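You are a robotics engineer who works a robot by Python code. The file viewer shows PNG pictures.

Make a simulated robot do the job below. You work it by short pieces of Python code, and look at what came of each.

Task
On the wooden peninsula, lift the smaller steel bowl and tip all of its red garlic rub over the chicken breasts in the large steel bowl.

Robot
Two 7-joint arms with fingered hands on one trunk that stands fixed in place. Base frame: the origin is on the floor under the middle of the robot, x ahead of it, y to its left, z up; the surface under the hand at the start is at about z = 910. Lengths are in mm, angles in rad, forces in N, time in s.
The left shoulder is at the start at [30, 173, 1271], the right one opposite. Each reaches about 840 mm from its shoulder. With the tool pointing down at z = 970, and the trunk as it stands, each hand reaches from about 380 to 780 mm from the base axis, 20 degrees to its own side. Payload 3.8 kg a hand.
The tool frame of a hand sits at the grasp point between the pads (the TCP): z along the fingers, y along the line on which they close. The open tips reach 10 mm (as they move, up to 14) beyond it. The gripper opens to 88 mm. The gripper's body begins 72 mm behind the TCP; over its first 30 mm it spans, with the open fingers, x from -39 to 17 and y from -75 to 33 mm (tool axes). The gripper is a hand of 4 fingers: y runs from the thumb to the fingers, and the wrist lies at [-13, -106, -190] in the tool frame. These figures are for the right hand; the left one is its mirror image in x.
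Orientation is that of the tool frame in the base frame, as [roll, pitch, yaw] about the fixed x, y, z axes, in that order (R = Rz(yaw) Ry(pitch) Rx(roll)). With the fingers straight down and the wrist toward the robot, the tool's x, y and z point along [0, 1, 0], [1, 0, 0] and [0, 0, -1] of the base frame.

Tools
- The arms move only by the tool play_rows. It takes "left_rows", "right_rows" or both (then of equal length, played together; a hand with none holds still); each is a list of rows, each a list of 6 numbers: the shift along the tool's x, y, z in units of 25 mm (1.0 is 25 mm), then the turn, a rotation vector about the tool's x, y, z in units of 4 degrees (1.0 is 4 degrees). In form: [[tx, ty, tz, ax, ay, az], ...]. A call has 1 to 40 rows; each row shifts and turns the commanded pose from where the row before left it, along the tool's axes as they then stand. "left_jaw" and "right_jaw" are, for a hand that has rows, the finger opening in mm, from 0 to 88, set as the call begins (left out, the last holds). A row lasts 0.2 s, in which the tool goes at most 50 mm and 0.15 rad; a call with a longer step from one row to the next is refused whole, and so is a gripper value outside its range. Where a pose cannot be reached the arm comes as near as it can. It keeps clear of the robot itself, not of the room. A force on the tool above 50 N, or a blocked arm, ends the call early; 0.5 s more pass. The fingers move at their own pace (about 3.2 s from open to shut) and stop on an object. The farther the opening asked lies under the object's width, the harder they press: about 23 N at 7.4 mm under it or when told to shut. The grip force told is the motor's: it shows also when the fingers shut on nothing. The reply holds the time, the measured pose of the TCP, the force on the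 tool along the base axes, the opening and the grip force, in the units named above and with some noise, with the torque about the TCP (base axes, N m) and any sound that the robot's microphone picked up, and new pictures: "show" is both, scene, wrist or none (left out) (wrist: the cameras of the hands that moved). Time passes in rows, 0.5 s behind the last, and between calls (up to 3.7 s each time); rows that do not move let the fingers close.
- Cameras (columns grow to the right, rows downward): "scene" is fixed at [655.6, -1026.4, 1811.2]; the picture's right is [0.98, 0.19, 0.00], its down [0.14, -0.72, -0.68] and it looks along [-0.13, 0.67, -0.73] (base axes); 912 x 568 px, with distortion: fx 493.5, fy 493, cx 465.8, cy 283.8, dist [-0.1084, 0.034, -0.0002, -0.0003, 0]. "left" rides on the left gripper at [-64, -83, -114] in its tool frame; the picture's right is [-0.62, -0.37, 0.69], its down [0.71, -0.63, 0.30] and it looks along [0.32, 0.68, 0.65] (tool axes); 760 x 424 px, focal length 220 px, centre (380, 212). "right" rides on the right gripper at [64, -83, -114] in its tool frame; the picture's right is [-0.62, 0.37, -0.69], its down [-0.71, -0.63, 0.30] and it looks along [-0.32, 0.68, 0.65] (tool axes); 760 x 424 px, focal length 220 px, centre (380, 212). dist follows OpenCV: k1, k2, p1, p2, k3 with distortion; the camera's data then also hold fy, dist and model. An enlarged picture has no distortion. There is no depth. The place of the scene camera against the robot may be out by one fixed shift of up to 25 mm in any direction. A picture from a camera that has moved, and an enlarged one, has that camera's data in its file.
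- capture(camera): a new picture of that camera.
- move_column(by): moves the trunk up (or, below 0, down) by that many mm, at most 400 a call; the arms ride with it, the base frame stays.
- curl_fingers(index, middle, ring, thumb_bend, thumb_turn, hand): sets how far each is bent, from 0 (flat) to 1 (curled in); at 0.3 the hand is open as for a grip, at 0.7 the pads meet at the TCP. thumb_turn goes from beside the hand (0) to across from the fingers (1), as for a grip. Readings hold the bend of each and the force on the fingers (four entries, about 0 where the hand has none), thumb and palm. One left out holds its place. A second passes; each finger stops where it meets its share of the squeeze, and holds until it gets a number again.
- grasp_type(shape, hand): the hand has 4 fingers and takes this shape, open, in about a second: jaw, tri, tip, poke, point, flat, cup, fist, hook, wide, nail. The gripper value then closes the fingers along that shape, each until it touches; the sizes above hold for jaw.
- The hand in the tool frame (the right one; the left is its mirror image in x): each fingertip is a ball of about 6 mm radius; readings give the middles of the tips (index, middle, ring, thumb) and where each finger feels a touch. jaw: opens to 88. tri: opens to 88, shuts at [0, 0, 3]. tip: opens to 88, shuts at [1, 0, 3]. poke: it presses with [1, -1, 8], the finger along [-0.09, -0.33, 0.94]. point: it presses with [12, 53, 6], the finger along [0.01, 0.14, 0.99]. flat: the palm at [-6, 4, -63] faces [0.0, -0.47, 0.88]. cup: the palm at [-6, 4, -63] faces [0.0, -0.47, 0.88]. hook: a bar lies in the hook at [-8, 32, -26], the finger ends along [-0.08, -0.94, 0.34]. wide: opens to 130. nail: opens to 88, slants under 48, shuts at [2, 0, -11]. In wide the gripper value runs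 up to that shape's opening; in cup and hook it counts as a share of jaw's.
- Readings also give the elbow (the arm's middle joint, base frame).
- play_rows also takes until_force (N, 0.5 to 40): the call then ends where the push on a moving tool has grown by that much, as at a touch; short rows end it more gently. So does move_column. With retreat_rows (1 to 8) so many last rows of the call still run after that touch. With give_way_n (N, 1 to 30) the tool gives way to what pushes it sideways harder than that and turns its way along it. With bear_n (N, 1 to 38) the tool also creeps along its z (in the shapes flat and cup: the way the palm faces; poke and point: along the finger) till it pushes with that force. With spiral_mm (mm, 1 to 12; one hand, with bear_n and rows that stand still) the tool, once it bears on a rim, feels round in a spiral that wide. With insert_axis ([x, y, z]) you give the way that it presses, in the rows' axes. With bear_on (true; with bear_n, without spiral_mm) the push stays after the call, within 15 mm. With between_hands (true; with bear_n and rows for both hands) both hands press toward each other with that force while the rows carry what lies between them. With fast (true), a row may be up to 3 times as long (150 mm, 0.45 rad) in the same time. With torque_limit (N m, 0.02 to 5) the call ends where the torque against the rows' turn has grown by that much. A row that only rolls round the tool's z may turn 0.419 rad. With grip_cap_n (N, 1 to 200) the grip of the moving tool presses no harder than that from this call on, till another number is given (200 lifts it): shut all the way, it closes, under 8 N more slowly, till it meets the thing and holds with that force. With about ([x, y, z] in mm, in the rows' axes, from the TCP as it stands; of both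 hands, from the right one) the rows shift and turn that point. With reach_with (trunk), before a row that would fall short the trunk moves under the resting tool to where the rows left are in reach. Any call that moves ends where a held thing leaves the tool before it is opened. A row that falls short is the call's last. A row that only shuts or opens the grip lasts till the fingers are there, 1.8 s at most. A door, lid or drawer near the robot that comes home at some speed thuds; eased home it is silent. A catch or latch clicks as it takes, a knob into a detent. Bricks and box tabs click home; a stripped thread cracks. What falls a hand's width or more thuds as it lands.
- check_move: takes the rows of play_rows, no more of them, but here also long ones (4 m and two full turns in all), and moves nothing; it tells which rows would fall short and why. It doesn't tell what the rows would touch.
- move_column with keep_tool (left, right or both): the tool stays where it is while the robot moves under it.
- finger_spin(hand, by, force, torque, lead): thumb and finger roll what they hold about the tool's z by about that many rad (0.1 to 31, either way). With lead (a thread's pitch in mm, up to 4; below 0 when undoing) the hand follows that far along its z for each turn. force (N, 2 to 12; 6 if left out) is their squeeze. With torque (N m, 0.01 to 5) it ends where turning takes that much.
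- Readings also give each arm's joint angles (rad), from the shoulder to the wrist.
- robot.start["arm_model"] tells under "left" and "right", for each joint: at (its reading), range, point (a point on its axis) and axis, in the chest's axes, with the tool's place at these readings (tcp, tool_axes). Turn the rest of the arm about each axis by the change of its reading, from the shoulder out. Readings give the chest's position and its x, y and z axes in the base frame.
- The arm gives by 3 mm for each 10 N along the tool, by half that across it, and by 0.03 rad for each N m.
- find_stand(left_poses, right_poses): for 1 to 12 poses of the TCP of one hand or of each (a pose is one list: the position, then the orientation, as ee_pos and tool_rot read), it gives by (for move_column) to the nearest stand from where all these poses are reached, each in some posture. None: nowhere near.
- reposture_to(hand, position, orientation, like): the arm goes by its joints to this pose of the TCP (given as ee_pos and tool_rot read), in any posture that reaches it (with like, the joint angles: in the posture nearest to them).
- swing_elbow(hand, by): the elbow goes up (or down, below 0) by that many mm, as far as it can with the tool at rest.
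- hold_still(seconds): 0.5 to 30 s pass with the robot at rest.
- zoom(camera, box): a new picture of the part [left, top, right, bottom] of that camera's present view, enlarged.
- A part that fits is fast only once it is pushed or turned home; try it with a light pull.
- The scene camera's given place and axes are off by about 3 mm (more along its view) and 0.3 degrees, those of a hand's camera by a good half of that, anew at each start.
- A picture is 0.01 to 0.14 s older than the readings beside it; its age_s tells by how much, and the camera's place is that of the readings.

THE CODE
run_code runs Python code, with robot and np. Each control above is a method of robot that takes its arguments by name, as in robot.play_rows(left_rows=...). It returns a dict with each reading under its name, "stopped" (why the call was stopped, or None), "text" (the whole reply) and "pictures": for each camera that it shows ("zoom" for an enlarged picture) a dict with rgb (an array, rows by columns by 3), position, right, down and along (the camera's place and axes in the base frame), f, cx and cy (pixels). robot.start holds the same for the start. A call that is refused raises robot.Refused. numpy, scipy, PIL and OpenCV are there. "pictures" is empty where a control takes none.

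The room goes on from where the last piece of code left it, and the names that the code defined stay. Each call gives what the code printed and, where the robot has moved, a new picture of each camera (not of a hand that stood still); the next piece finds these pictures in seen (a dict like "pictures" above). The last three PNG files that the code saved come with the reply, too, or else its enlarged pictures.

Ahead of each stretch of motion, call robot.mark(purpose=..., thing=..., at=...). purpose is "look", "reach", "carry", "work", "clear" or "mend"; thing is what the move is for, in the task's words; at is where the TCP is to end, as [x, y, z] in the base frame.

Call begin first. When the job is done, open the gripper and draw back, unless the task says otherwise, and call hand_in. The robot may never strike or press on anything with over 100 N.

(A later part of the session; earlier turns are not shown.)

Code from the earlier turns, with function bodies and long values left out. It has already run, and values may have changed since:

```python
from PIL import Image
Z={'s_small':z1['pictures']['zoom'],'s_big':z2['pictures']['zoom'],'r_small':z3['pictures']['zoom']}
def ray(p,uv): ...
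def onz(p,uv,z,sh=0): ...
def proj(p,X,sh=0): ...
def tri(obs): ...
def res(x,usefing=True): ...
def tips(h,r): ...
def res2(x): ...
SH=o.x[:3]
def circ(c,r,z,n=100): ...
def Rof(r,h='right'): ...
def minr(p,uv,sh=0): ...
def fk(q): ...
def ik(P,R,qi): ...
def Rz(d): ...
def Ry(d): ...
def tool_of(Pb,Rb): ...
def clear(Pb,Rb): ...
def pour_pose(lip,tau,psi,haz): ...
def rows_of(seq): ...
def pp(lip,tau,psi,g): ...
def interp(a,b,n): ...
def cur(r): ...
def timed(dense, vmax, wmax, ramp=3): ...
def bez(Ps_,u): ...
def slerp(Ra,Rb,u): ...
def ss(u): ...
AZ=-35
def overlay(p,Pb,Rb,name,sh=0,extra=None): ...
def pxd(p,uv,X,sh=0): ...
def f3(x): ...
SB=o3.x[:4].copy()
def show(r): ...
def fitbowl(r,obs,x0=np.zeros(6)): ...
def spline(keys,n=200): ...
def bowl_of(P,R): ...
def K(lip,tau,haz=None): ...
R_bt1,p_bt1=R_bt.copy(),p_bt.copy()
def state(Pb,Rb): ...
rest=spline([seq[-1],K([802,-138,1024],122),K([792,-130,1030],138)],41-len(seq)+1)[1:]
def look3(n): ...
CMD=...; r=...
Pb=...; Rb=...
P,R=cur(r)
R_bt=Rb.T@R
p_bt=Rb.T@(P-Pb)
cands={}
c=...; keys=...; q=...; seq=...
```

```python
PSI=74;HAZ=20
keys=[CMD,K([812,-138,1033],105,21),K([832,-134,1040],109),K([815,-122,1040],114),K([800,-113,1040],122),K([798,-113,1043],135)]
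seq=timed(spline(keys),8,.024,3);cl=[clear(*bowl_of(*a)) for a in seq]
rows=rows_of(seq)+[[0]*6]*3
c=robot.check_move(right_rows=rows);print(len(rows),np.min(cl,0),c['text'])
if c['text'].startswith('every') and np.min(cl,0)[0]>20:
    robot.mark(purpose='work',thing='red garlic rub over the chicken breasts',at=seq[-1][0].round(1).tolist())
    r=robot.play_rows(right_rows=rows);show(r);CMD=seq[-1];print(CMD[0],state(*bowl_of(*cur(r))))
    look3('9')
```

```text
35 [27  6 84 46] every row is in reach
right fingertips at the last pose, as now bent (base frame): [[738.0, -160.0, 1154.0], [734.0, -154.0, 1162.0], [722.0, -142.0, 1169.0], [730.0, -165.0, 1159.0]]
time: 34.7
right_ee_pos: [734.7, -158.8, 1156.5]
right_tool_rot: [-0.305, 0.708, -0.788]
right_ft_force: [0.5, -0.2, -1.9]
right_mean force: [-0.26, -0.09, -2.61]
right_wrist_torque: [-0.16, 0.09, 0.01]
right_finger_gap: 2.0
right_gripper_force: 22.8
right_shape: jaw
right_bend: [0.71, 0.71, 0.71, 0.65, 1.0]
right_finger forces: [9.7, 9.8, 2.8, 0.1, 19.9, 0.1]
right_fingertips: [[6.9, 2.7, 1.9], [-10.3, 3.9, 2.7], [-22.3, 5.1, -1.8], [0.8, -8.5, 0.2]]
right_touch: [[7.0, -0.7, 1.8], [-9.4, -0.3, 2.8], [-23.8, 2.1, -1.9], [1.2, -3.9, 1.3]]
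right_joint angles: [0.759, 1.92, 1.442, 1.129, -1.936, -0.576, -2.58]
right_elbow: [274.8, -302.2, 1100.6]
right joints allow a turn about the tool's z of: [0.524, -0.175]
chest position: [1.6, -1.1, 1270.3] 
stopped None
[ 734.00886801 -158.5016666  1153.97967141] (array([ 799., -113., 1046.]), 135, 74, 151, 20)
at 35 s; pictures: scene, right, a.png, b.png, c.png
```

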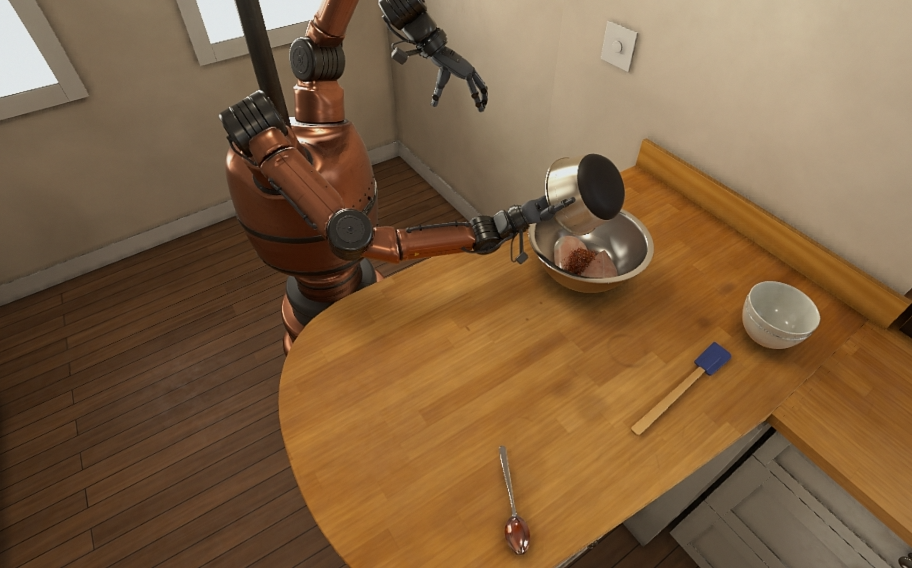

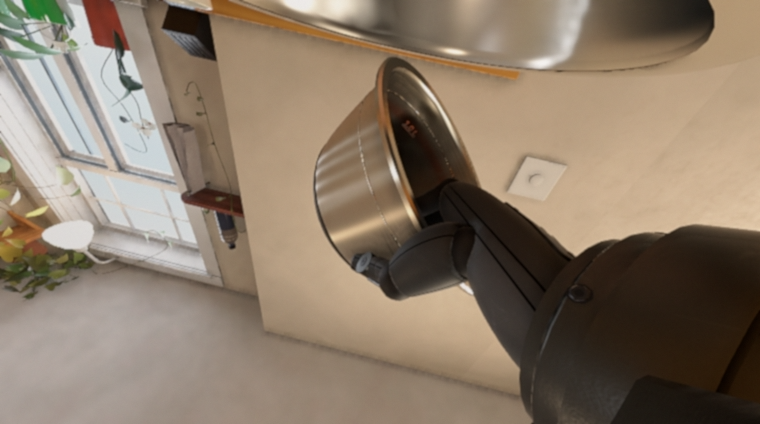

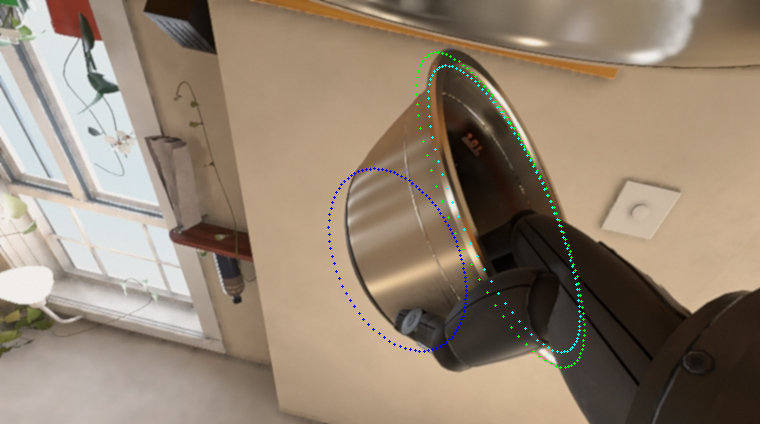

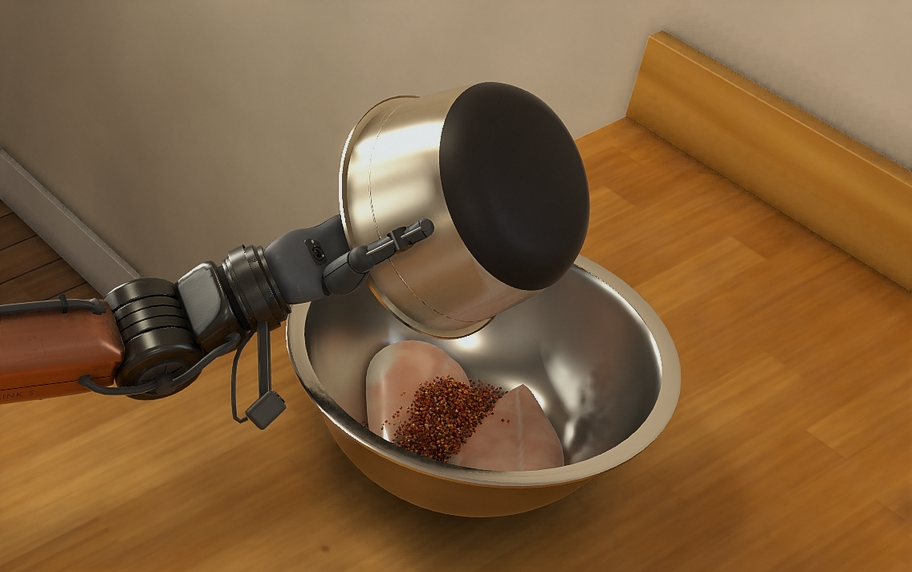

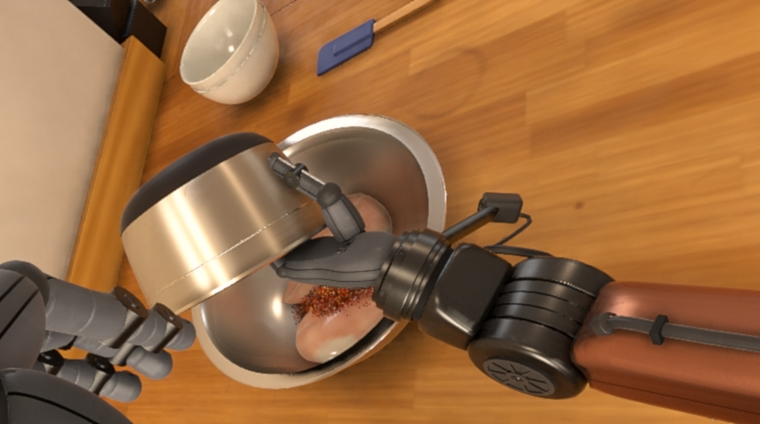

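```python
R_bt3,p_bt3=R_bt.copy(),p_bt.copy()
R_bt,p_bt=R_bt1,p_bt1;PSI=85;HAZ=21
keys=[CMD,K([785,-140,1052],105),K([780,-150,1092],62,20)]
seq=timed(spline(keys),20,.085,3)
home=tool_of(SB[:3]+[-1,1,0],Rz(AZ-3))
keys2=[seq[-1],K([755,-190,1125],37,17),K([685,-290,1142],14,9),tool_of(np.array([545,-520,1108.]),Rz(-24)),(home[0]+[0,0,30],home[1])]
rest=spline(keys2,41-len(seq)+1)[1:]
print(np.min([clear(*bowl_of(*a)) for a in seq+rest],0))
R_bt,p_bt=R_bt3,p_bt3;print(np.min([clear(*bowl_of(*a)) for a in seq+rest],0));R_bt,p_bt=R_bt1,p_bt1
c=robot.check_move(right_rows=rows_of(seq+rest));print(len(seq),c['text'])
if c['text'].startswith('every'):
    robot.mark(purpose='carry',thing='smaller steel bowl',at=seq[-1][0].round(1).tolist())
    r=robot.play_rows(right_rows=rows_of(seq));show(r);CMD=seq[-1]
    look3('10')
    Image.fromarray(robot.zoom(camera='left',box=[335,60,455,190])['pictures']['zoom']['rgb']).save('c.png')
```

```text
[27  4 84 42]
[27  4 84 51]
21 every row is in reach
right fingertips at the last pose, as now bent (base frame): [[397.0, -541.0, 983.0], [388.0, -555.0, 983.0], [381.0, -566.0, 989.0], [386.0, -540.0, 980.0]]
time: 39.3
right_ee_pos: [786.9, -268.2, 1147.2]
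right_tool_rot: [2.995, 1.086, 2.641]
right_ft_force: [0.6, 0.2, -1.4]
right_wrist_torque: [-0.12, 0.14, -0.02]
right_finger_gap: 2.0
right_gripper_force: 23.3
right_shape: jaw
right_bend: [0.72, 0.71, 0.7, 0.65, 1.0]
right_finger forces: [8.4, 9.5, 3.5, 0.0, 20.9, 0.0]
right_fingertips: [[1.8, 2.2, 1.2], [-10.3, 3.9, 2.7], [-22.4, 7.2, -0.9], [-1.2, -7.7, 1.5]]
right_touch: [[0.6, -1.5, 0.4], [-9.7, -0.6, 1.8], [-23.9, 3.8, -1.8], [-0.9, -4.1, 0.6]]
right_joint angles: [0.606, 1.237, 0.906, 0.967, -0.394, 0.15, -2.101]
right_elbow: [301.3, -346.0, 1298.5]
right joints allow a turn about the tool's z of: [2.793, -0.873]
chest position: [0.9, -1.0, 1269.5] 
stopped None
at 39 s; pictures: scene, right, a.png, b.png, c.png
```

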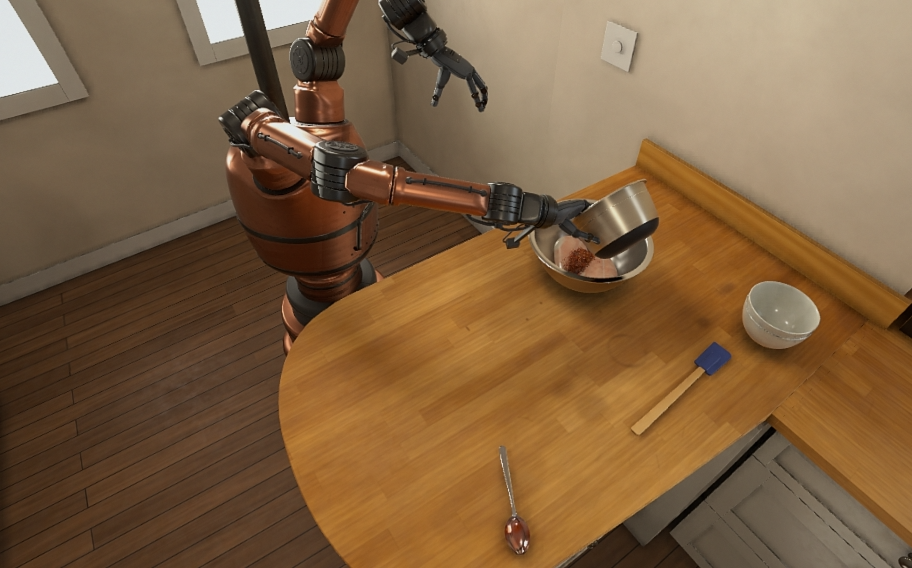

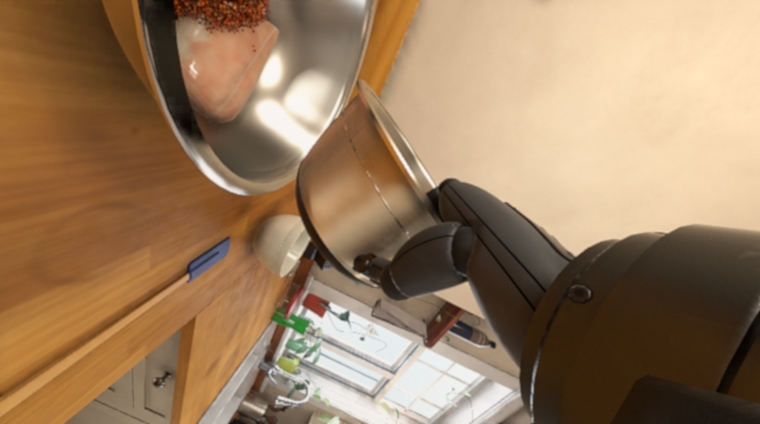

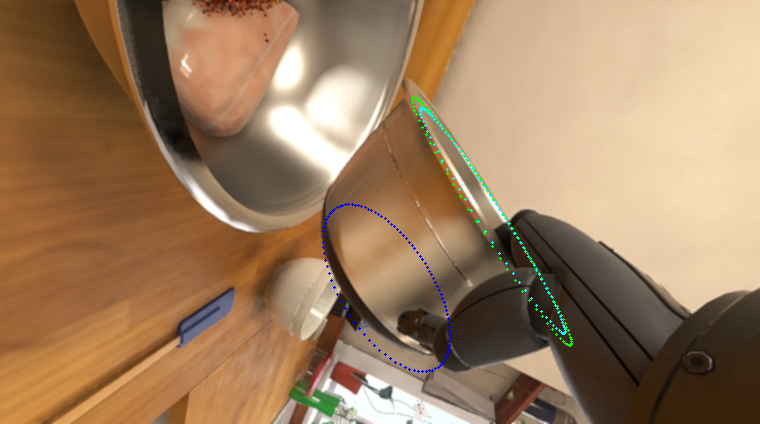

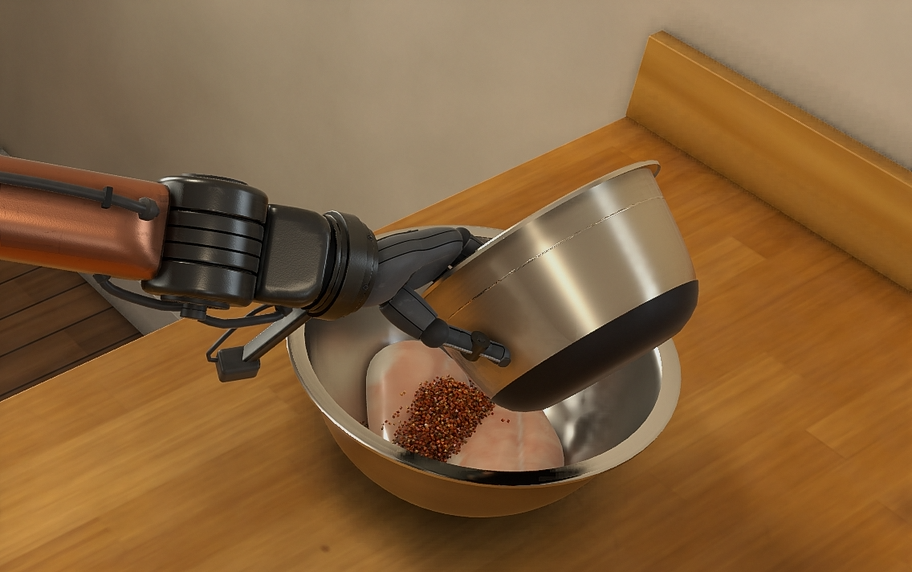

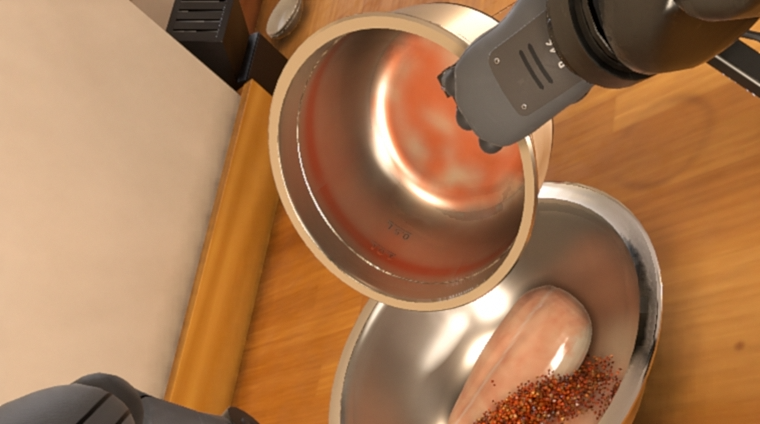

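```python
home=tool_of(SB[:3]+[-1,1,0],Rz(AZ-3))
keys2=[CMD,K([755,-190,1128],37,17),K([685,-290,1145],14,9),tool_of(np.array([535,-525,1100.]),Rz(-25)),(home[0]+[0,0,28],home[1])]
seq=timed(spline(keys2),30,.085,4);rows=rows_of(seq)
cl=np.min([clear(*bowl_of(*a)) for a in seq],0)
c=robot.check_move(right_rows=rows_of(seq+[home]));print(len(seq),cl,c['text'])
if c['text'].startswith('every') and cl[3]>28:
    robot.mark(purpose='carry',thing='smaller steel bowl',at=home[0].round(1).tolist())
    r=robot.play_rows(right_rows=rows);show(r);CMD=seq[-1];print(CMD[0])
    Z['r11']=robot.zoom(camera='right',box=[240,70,500,340])['pictures']['zoom']
    Z['s11']=robot.zoom(camera='scene',box=[300,285,470,450])['pictures']['zoom']
    Pb,Rb=bowl_of(*cur(r));overlay(Z['r11'],Pb,Rb,'a.png');overlay(Z['s11'],Pb,Rb,'b.png',SH)
```

```text
30 [128   4 100  45] every row is in reach
right fingertips at the last pose, as now bent (base frame): [[395.0, -545.0, 953.0], [389.0, -555.0, 953.0], [384.0, -566.0, 959.0], [386.0, -542.0, 951.0]]
time: 45.6
right_ee_pos: [389.2, -544.8, 982.5]
right_tool_rot: [2.734, 0.024, 0.966]
right_ft_force: [0.4, -0.3, -2.4]
right_wrist_torque: [0.12, 0.16, -0.05]
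right_finger_gap: 0.0
right_gripper_force: 22.8
right_shape: jaw
right_bend: [0.71, 0.72, 0.72, 0.66, 1.0]
right_finger forces: [14.6, 7.8, 0.5, 0.0, 22.6, 0.0]
right_fingertips: [[5.5, 2.0, 3.0], [-10.1, 0.2, 2.3], [-22.0, 0.8, -1.0], [2.0, -7.3, 1.2]]
right_touch: [[4.8, -0.9, 2.2], [-9.1, -3.7, 2.3], [-22.9, -4.3, -2.7], [1.1, -4.6, 2.4]]
right_joint angles: [1.726, 1.061, 0.96, 2.04, -0.056, -0.794, -1.148]
right_elbow: [12.8, -496.7, 1303.5]
right joints allow a turn about the tool's z of: [5.76, -3.84]
chest position: [0.6, -0.2, 1272.7] 
stopped None
[ 390.60666305 -544.95731977  981.39990284]
at 46 s; pictures: scene, right, a.png, b.png
```

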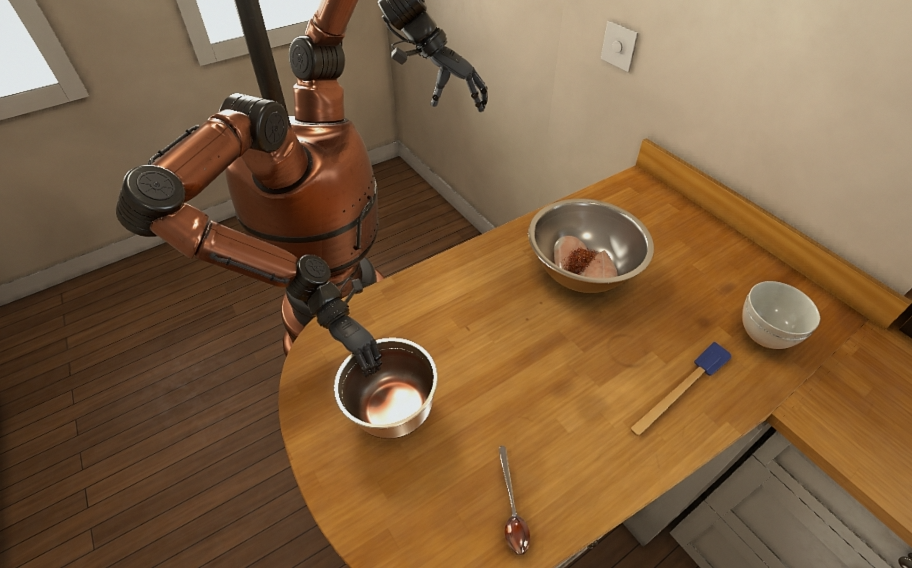

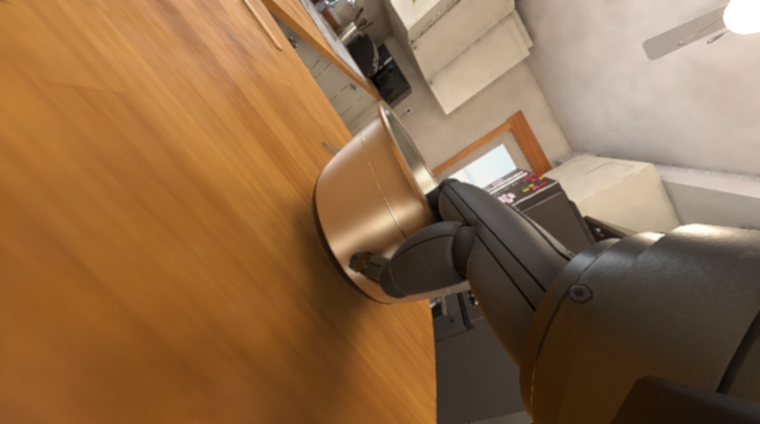

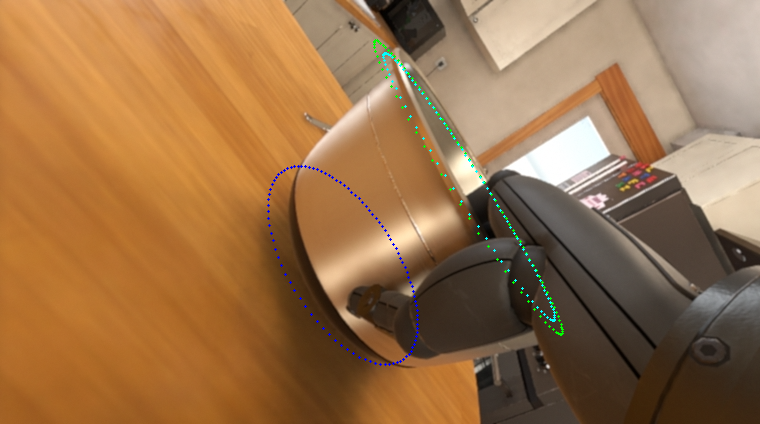

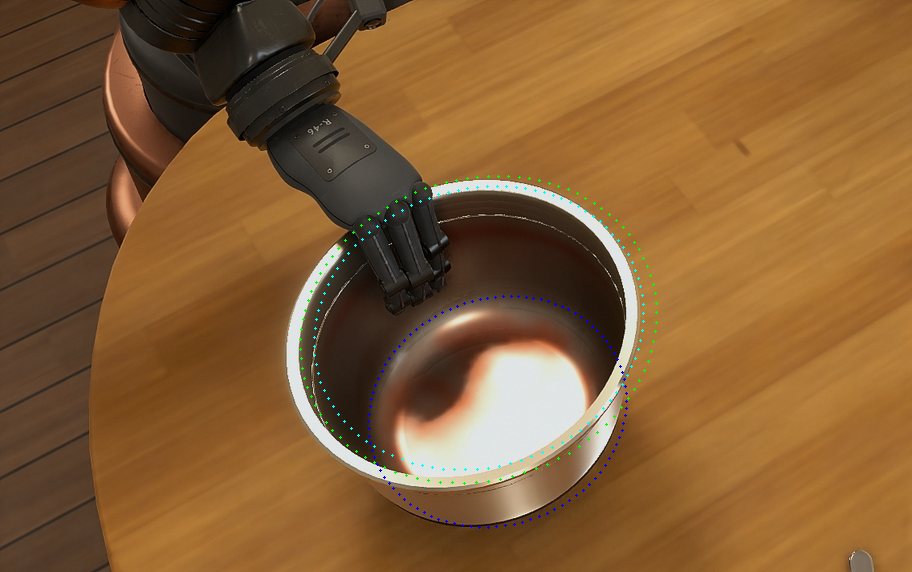

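```python
Pb,Rb=fitbowl(r,[(Z['s11'],[(286,360),(295,305),(322,260),(440,184),(485,180),(550,193),(600,228),(630,272),(638,320),(625,375),(580,440),(510,480),(440,490),(380,478),(325,443),(296,400)],SH),(Z['r11'],[(395,48),(412,65),(440,105),(465,147),(482,180),(394,65),(410,108),(440,168),(465,205)],0)],np.array([0,4,-10,0,0,0.]))
print(Pb,Rb.round(3))
P,R=cur(r);R_bt=Rb.T@R;p_bt=Rb.T@(P-Pb)
yaw=np.degrees(np.arctan2(Rb[1,0],Rb[0,0]));print(yaw)
home=tool_of(SB[:3]+[-1,1,0],Rz((yaw+AZ)/2));print(home[0])
A=CMD;B=(home[0]+[0,0,-6],home[1])
dense=[(np.r_[A[0][:2]+(B[0][:2]-A[0][:2])*ss(u/.65),A[0][2]+(B[0][2]-A[0][2])*u],slerp(A[1],B[1],ss(u/.65))) for u in np.linspace(0,1,60)]
seq=timed(dense,3.5,.03,2);print(len(seq))
if Rb[2,2]>.99:
    robot.mark(purpose='carry',thing='smaller steel bowl',at=home[0].round(1).tolist())
    r=robot.play_rows(right_rows=rows_of(seq),until_force=3);show(r)
    Z['r12']=robot.zoom(camera='right',box=[240,70,500,340])['pictures']['zoom']
    Z['s12']=robot.zoom(camera='scene',box=[300,290,470,455])['pictures']['zoom']
    overlay(Z['r12'],SB[:3],np.eye(3),'a.png');overlay(Z['s12'],SB[:3],np.eye(3),'b.png',SH)
```

```text
rot deg [ 3.9  3.3 -7.6] shift [-0.5  0.5  1.1] rms 1.04
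[ 439.26519516 -601.20402277 1037.37569441] [[ 0.741  0.67  -0.046]
 [-0.671  0.741 -0.027]
 [ 0.016  0.051  0.999]]
-42.15782772540609
[ 391.63102332 -544.66323035  952.93825739]
13
time: 48.3
right_ee_pos: [390.7, -545.0, 954.7]
right_tool_rot: [2.752, 0.068, 1.027]
right_ft_force: [0.5, -0.1, -1.7]
right_wrist_torque: [0.08, 0.09, -0.02]
right_finger_gap: 0.0
right_gripper_force: 22.5
right_shape: jaw
right_bend: [0.71, 0.72, 0.72, 0.66, 1.0]
right_finger forces: [13.0, 7.6, 2.1, 0.0, 22.5, 0.0]
right_fingertips: [[4.5, 3.5, 3.3], [-10.1, 0.2, 2.3], [-22.7, 1.9, -1.3], [0.4, -7.9, 0.9]]
right_touch: [[6.9, -0.1, 1.9], [-8.6, -3.4, 2.1], [-22.4, -2.4, -2.2], [1.0, -5.4, 2.0]]
right_joint angles: [1.7, 1.107, 0.909, 1.981, -0.119, -0.745, -1.182]
right_elbow: [17.9, -498.4, 1287.4]
right joints allow a turn about the tool's z of: [5.934, -3.84]
chest position: [0.7, -1.3, 1271.9]
stopped in row 11 (right hand): the force on the tool changed by as much as was asked; the commanded pose now lies on the row's line, as far along as the tool got 
stopped stopped in row 11 (right hand): the force on the tool changed by as much as was asked; the commanded pose now lies on the row's line, as far along as the tool got
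at 48 s; pictures: scene, right, a.png, b.png
```

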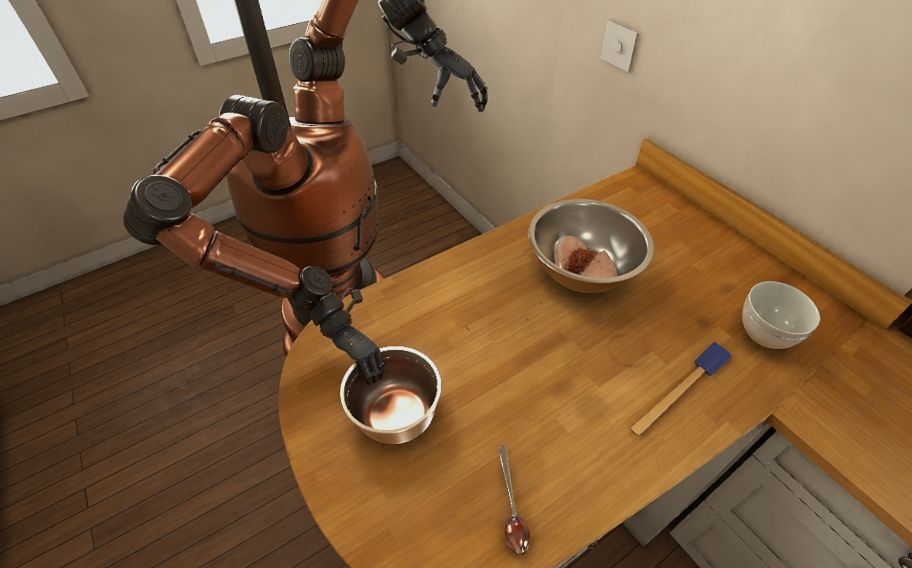

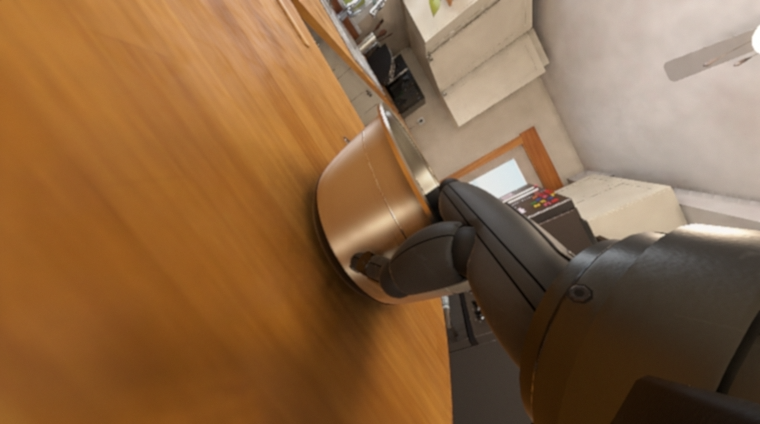

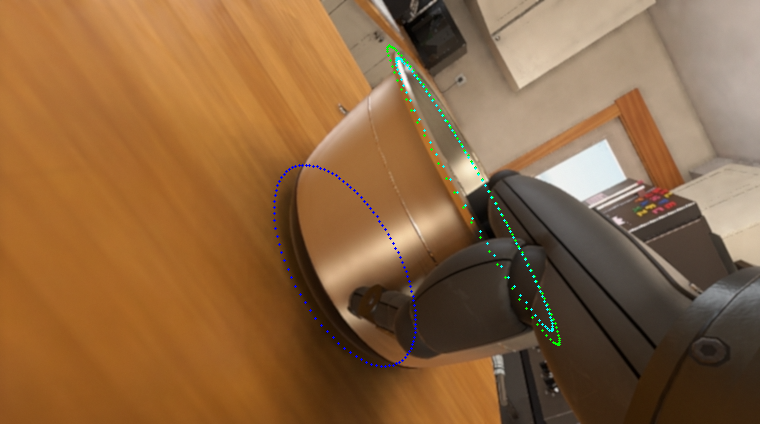

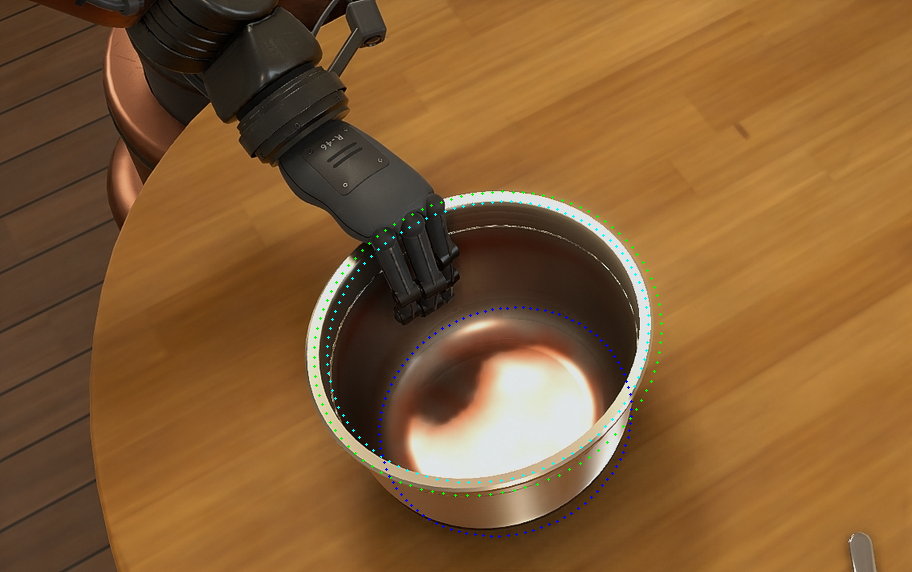

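```python
P,R=cur(r);inw=Rz(-38)@np.array([1,0,0.])
END=P+[0,0,190]-45*inw
robot.mark(purpose='clear',thing='smaller steel bowl',at=END.round(1).tolist())
r=robot.play_rows(right_rows=[[0]*6],right_jaw=42);show(r)
if max(r['right_finger forces'])<1.0:
    dense=[(bez([P,P+[0,0,60],P+[0,0,130]-8*inw,END],u),R) for u in np.linspace(0,1,80)]
    seq=timed(dense,26,.1,4)
    r=robot.play_rows(right_rows=rows_of(seq),right_jaw=88);show(r)
Image.fromarray(robot.zoom(camera='scene',box=[320,325,470,465])['pictures']['zoom']['rgb']).save('a.png')
Image.fromarray(robot.zoom(camera='scene',box=[510,175,675,310])['pictures']['zoom']['rgb']).save('b.png')
Image.fromarray(robot.zoom(camera='left',box=[350,95,510,250])['pictures']['zoom']['rgb']).save('c.png')
```

```text
time: 49.8
right_ee_pos: [391.9, -545.2, 954.2]
right_tool_rot: [2.752, 0.068, 1.027]
right_ft_force: [-0.5, 0.2, 1.1]
right_mean force: [-0.28, -0.04, 0.39]
right_wrist_torque: [0.01, 0.01, 0.02]
right_finger_gap: 41.8
right_gripper_force: 0.0
right_shape: jaw
right_bend: [0.51, 0.51, 0.51, 0.5, 1.0]
right_finger forces: [0.0, 0.0, 0.0, 0.0, 0.0, 0.0]
right_fingertips: [[5.6, 26.6, 3.0], [-10.4, 25.8, 2.6], [-23.1, 27.0, -0.1], [0.8, -27.0, 1.7]]
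right_joint angles: [1.696, 1.108, 0.909, 1.977, -0.117, -0.745, -1.182]
right_elbow: [19.9, -497.8, 1284.1]
right joints allow a turn about the tool's z of: [5.934, -3.84]
chest position: [0.7, -1.3, 1271.9] 
stopped None
time: 52.5
right_ee_pos: [357.3, -518.4, 1144.0]
right_tool_rot: [2.752, 0.068, 1.027]
right_ft_force: [0.4, 0.0, -0.1]
right_wrist_torque: [0.0, -0.05, 0.0]
right_finger_gap: 86.8
right_gripper_force: 0.0
right_shape: jaw
right_bend: [0.33, 0.3, 0.3, 0.33, 0.97]
right_finger forces: [0.0, 0.0, 0.0, 0.1, 0.0, 0.0]
right_fingertips: [[5.1, 46.6, 2.9], [-10.4, 50.2, 3.4], [-23.1, 49.9, 0.3], [-0.3, -50.6, 1.3]]
right_joint angles: [2.04, 0.473, 1.304, 2.313, 0.171, -0.571, -0.979]
right_elbow: [-12.3, -417.3, 1484.6]
right joints allow a turn about the tool's z of: [6.109, -3.84]
chest position: [0.6, -1.3, 1272.2] 
stopped None
at 53 s; pictures: scene, right, a.png, b.png, c.png
```

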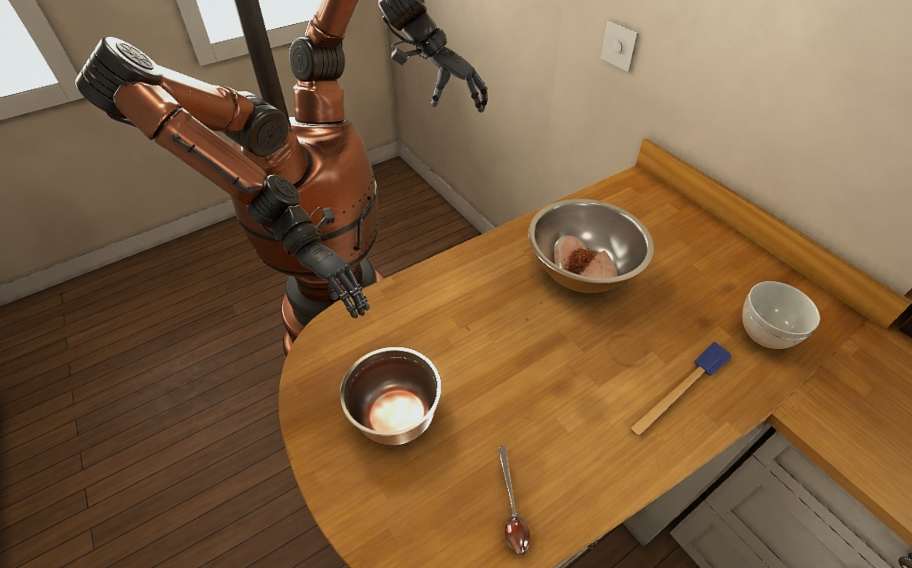

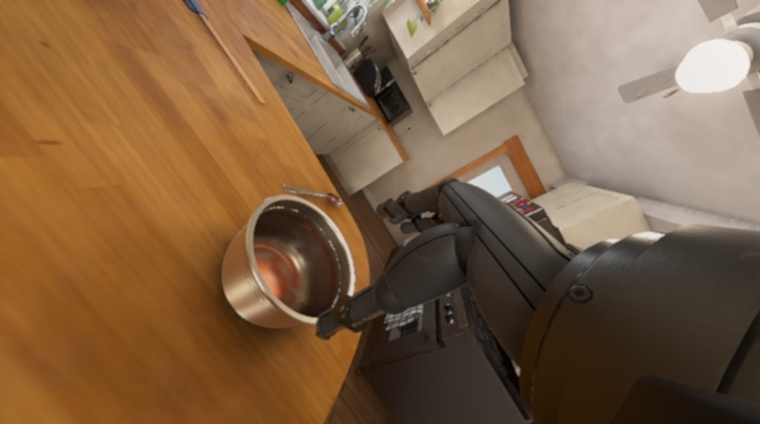

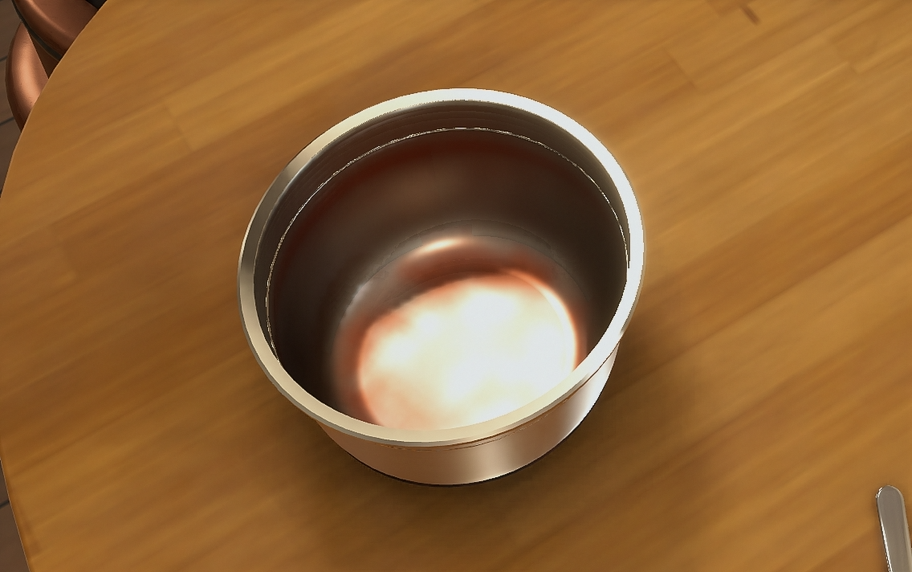

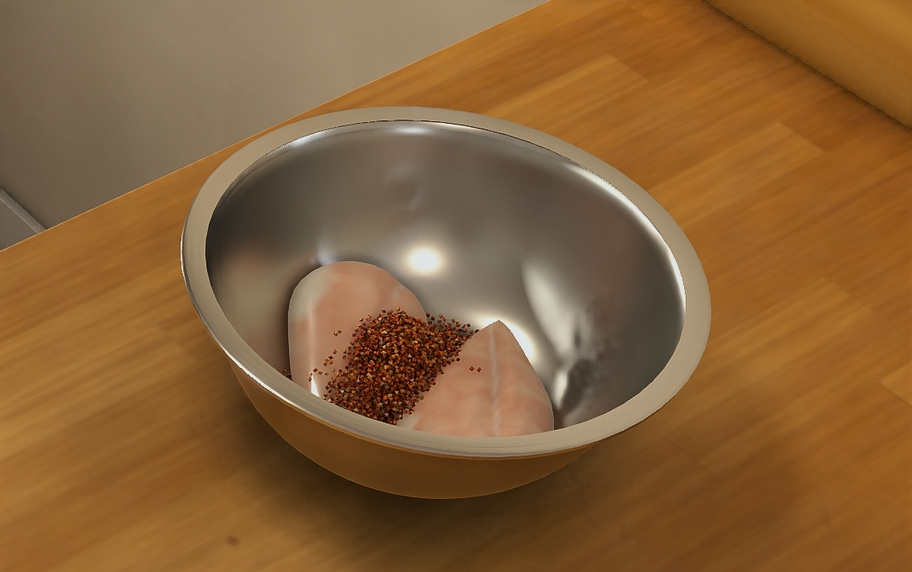

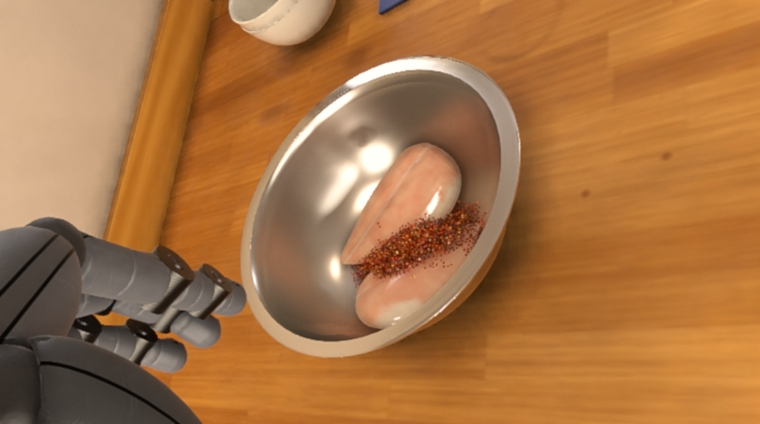

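Request:
hand_in()

```text
Handed in.
```

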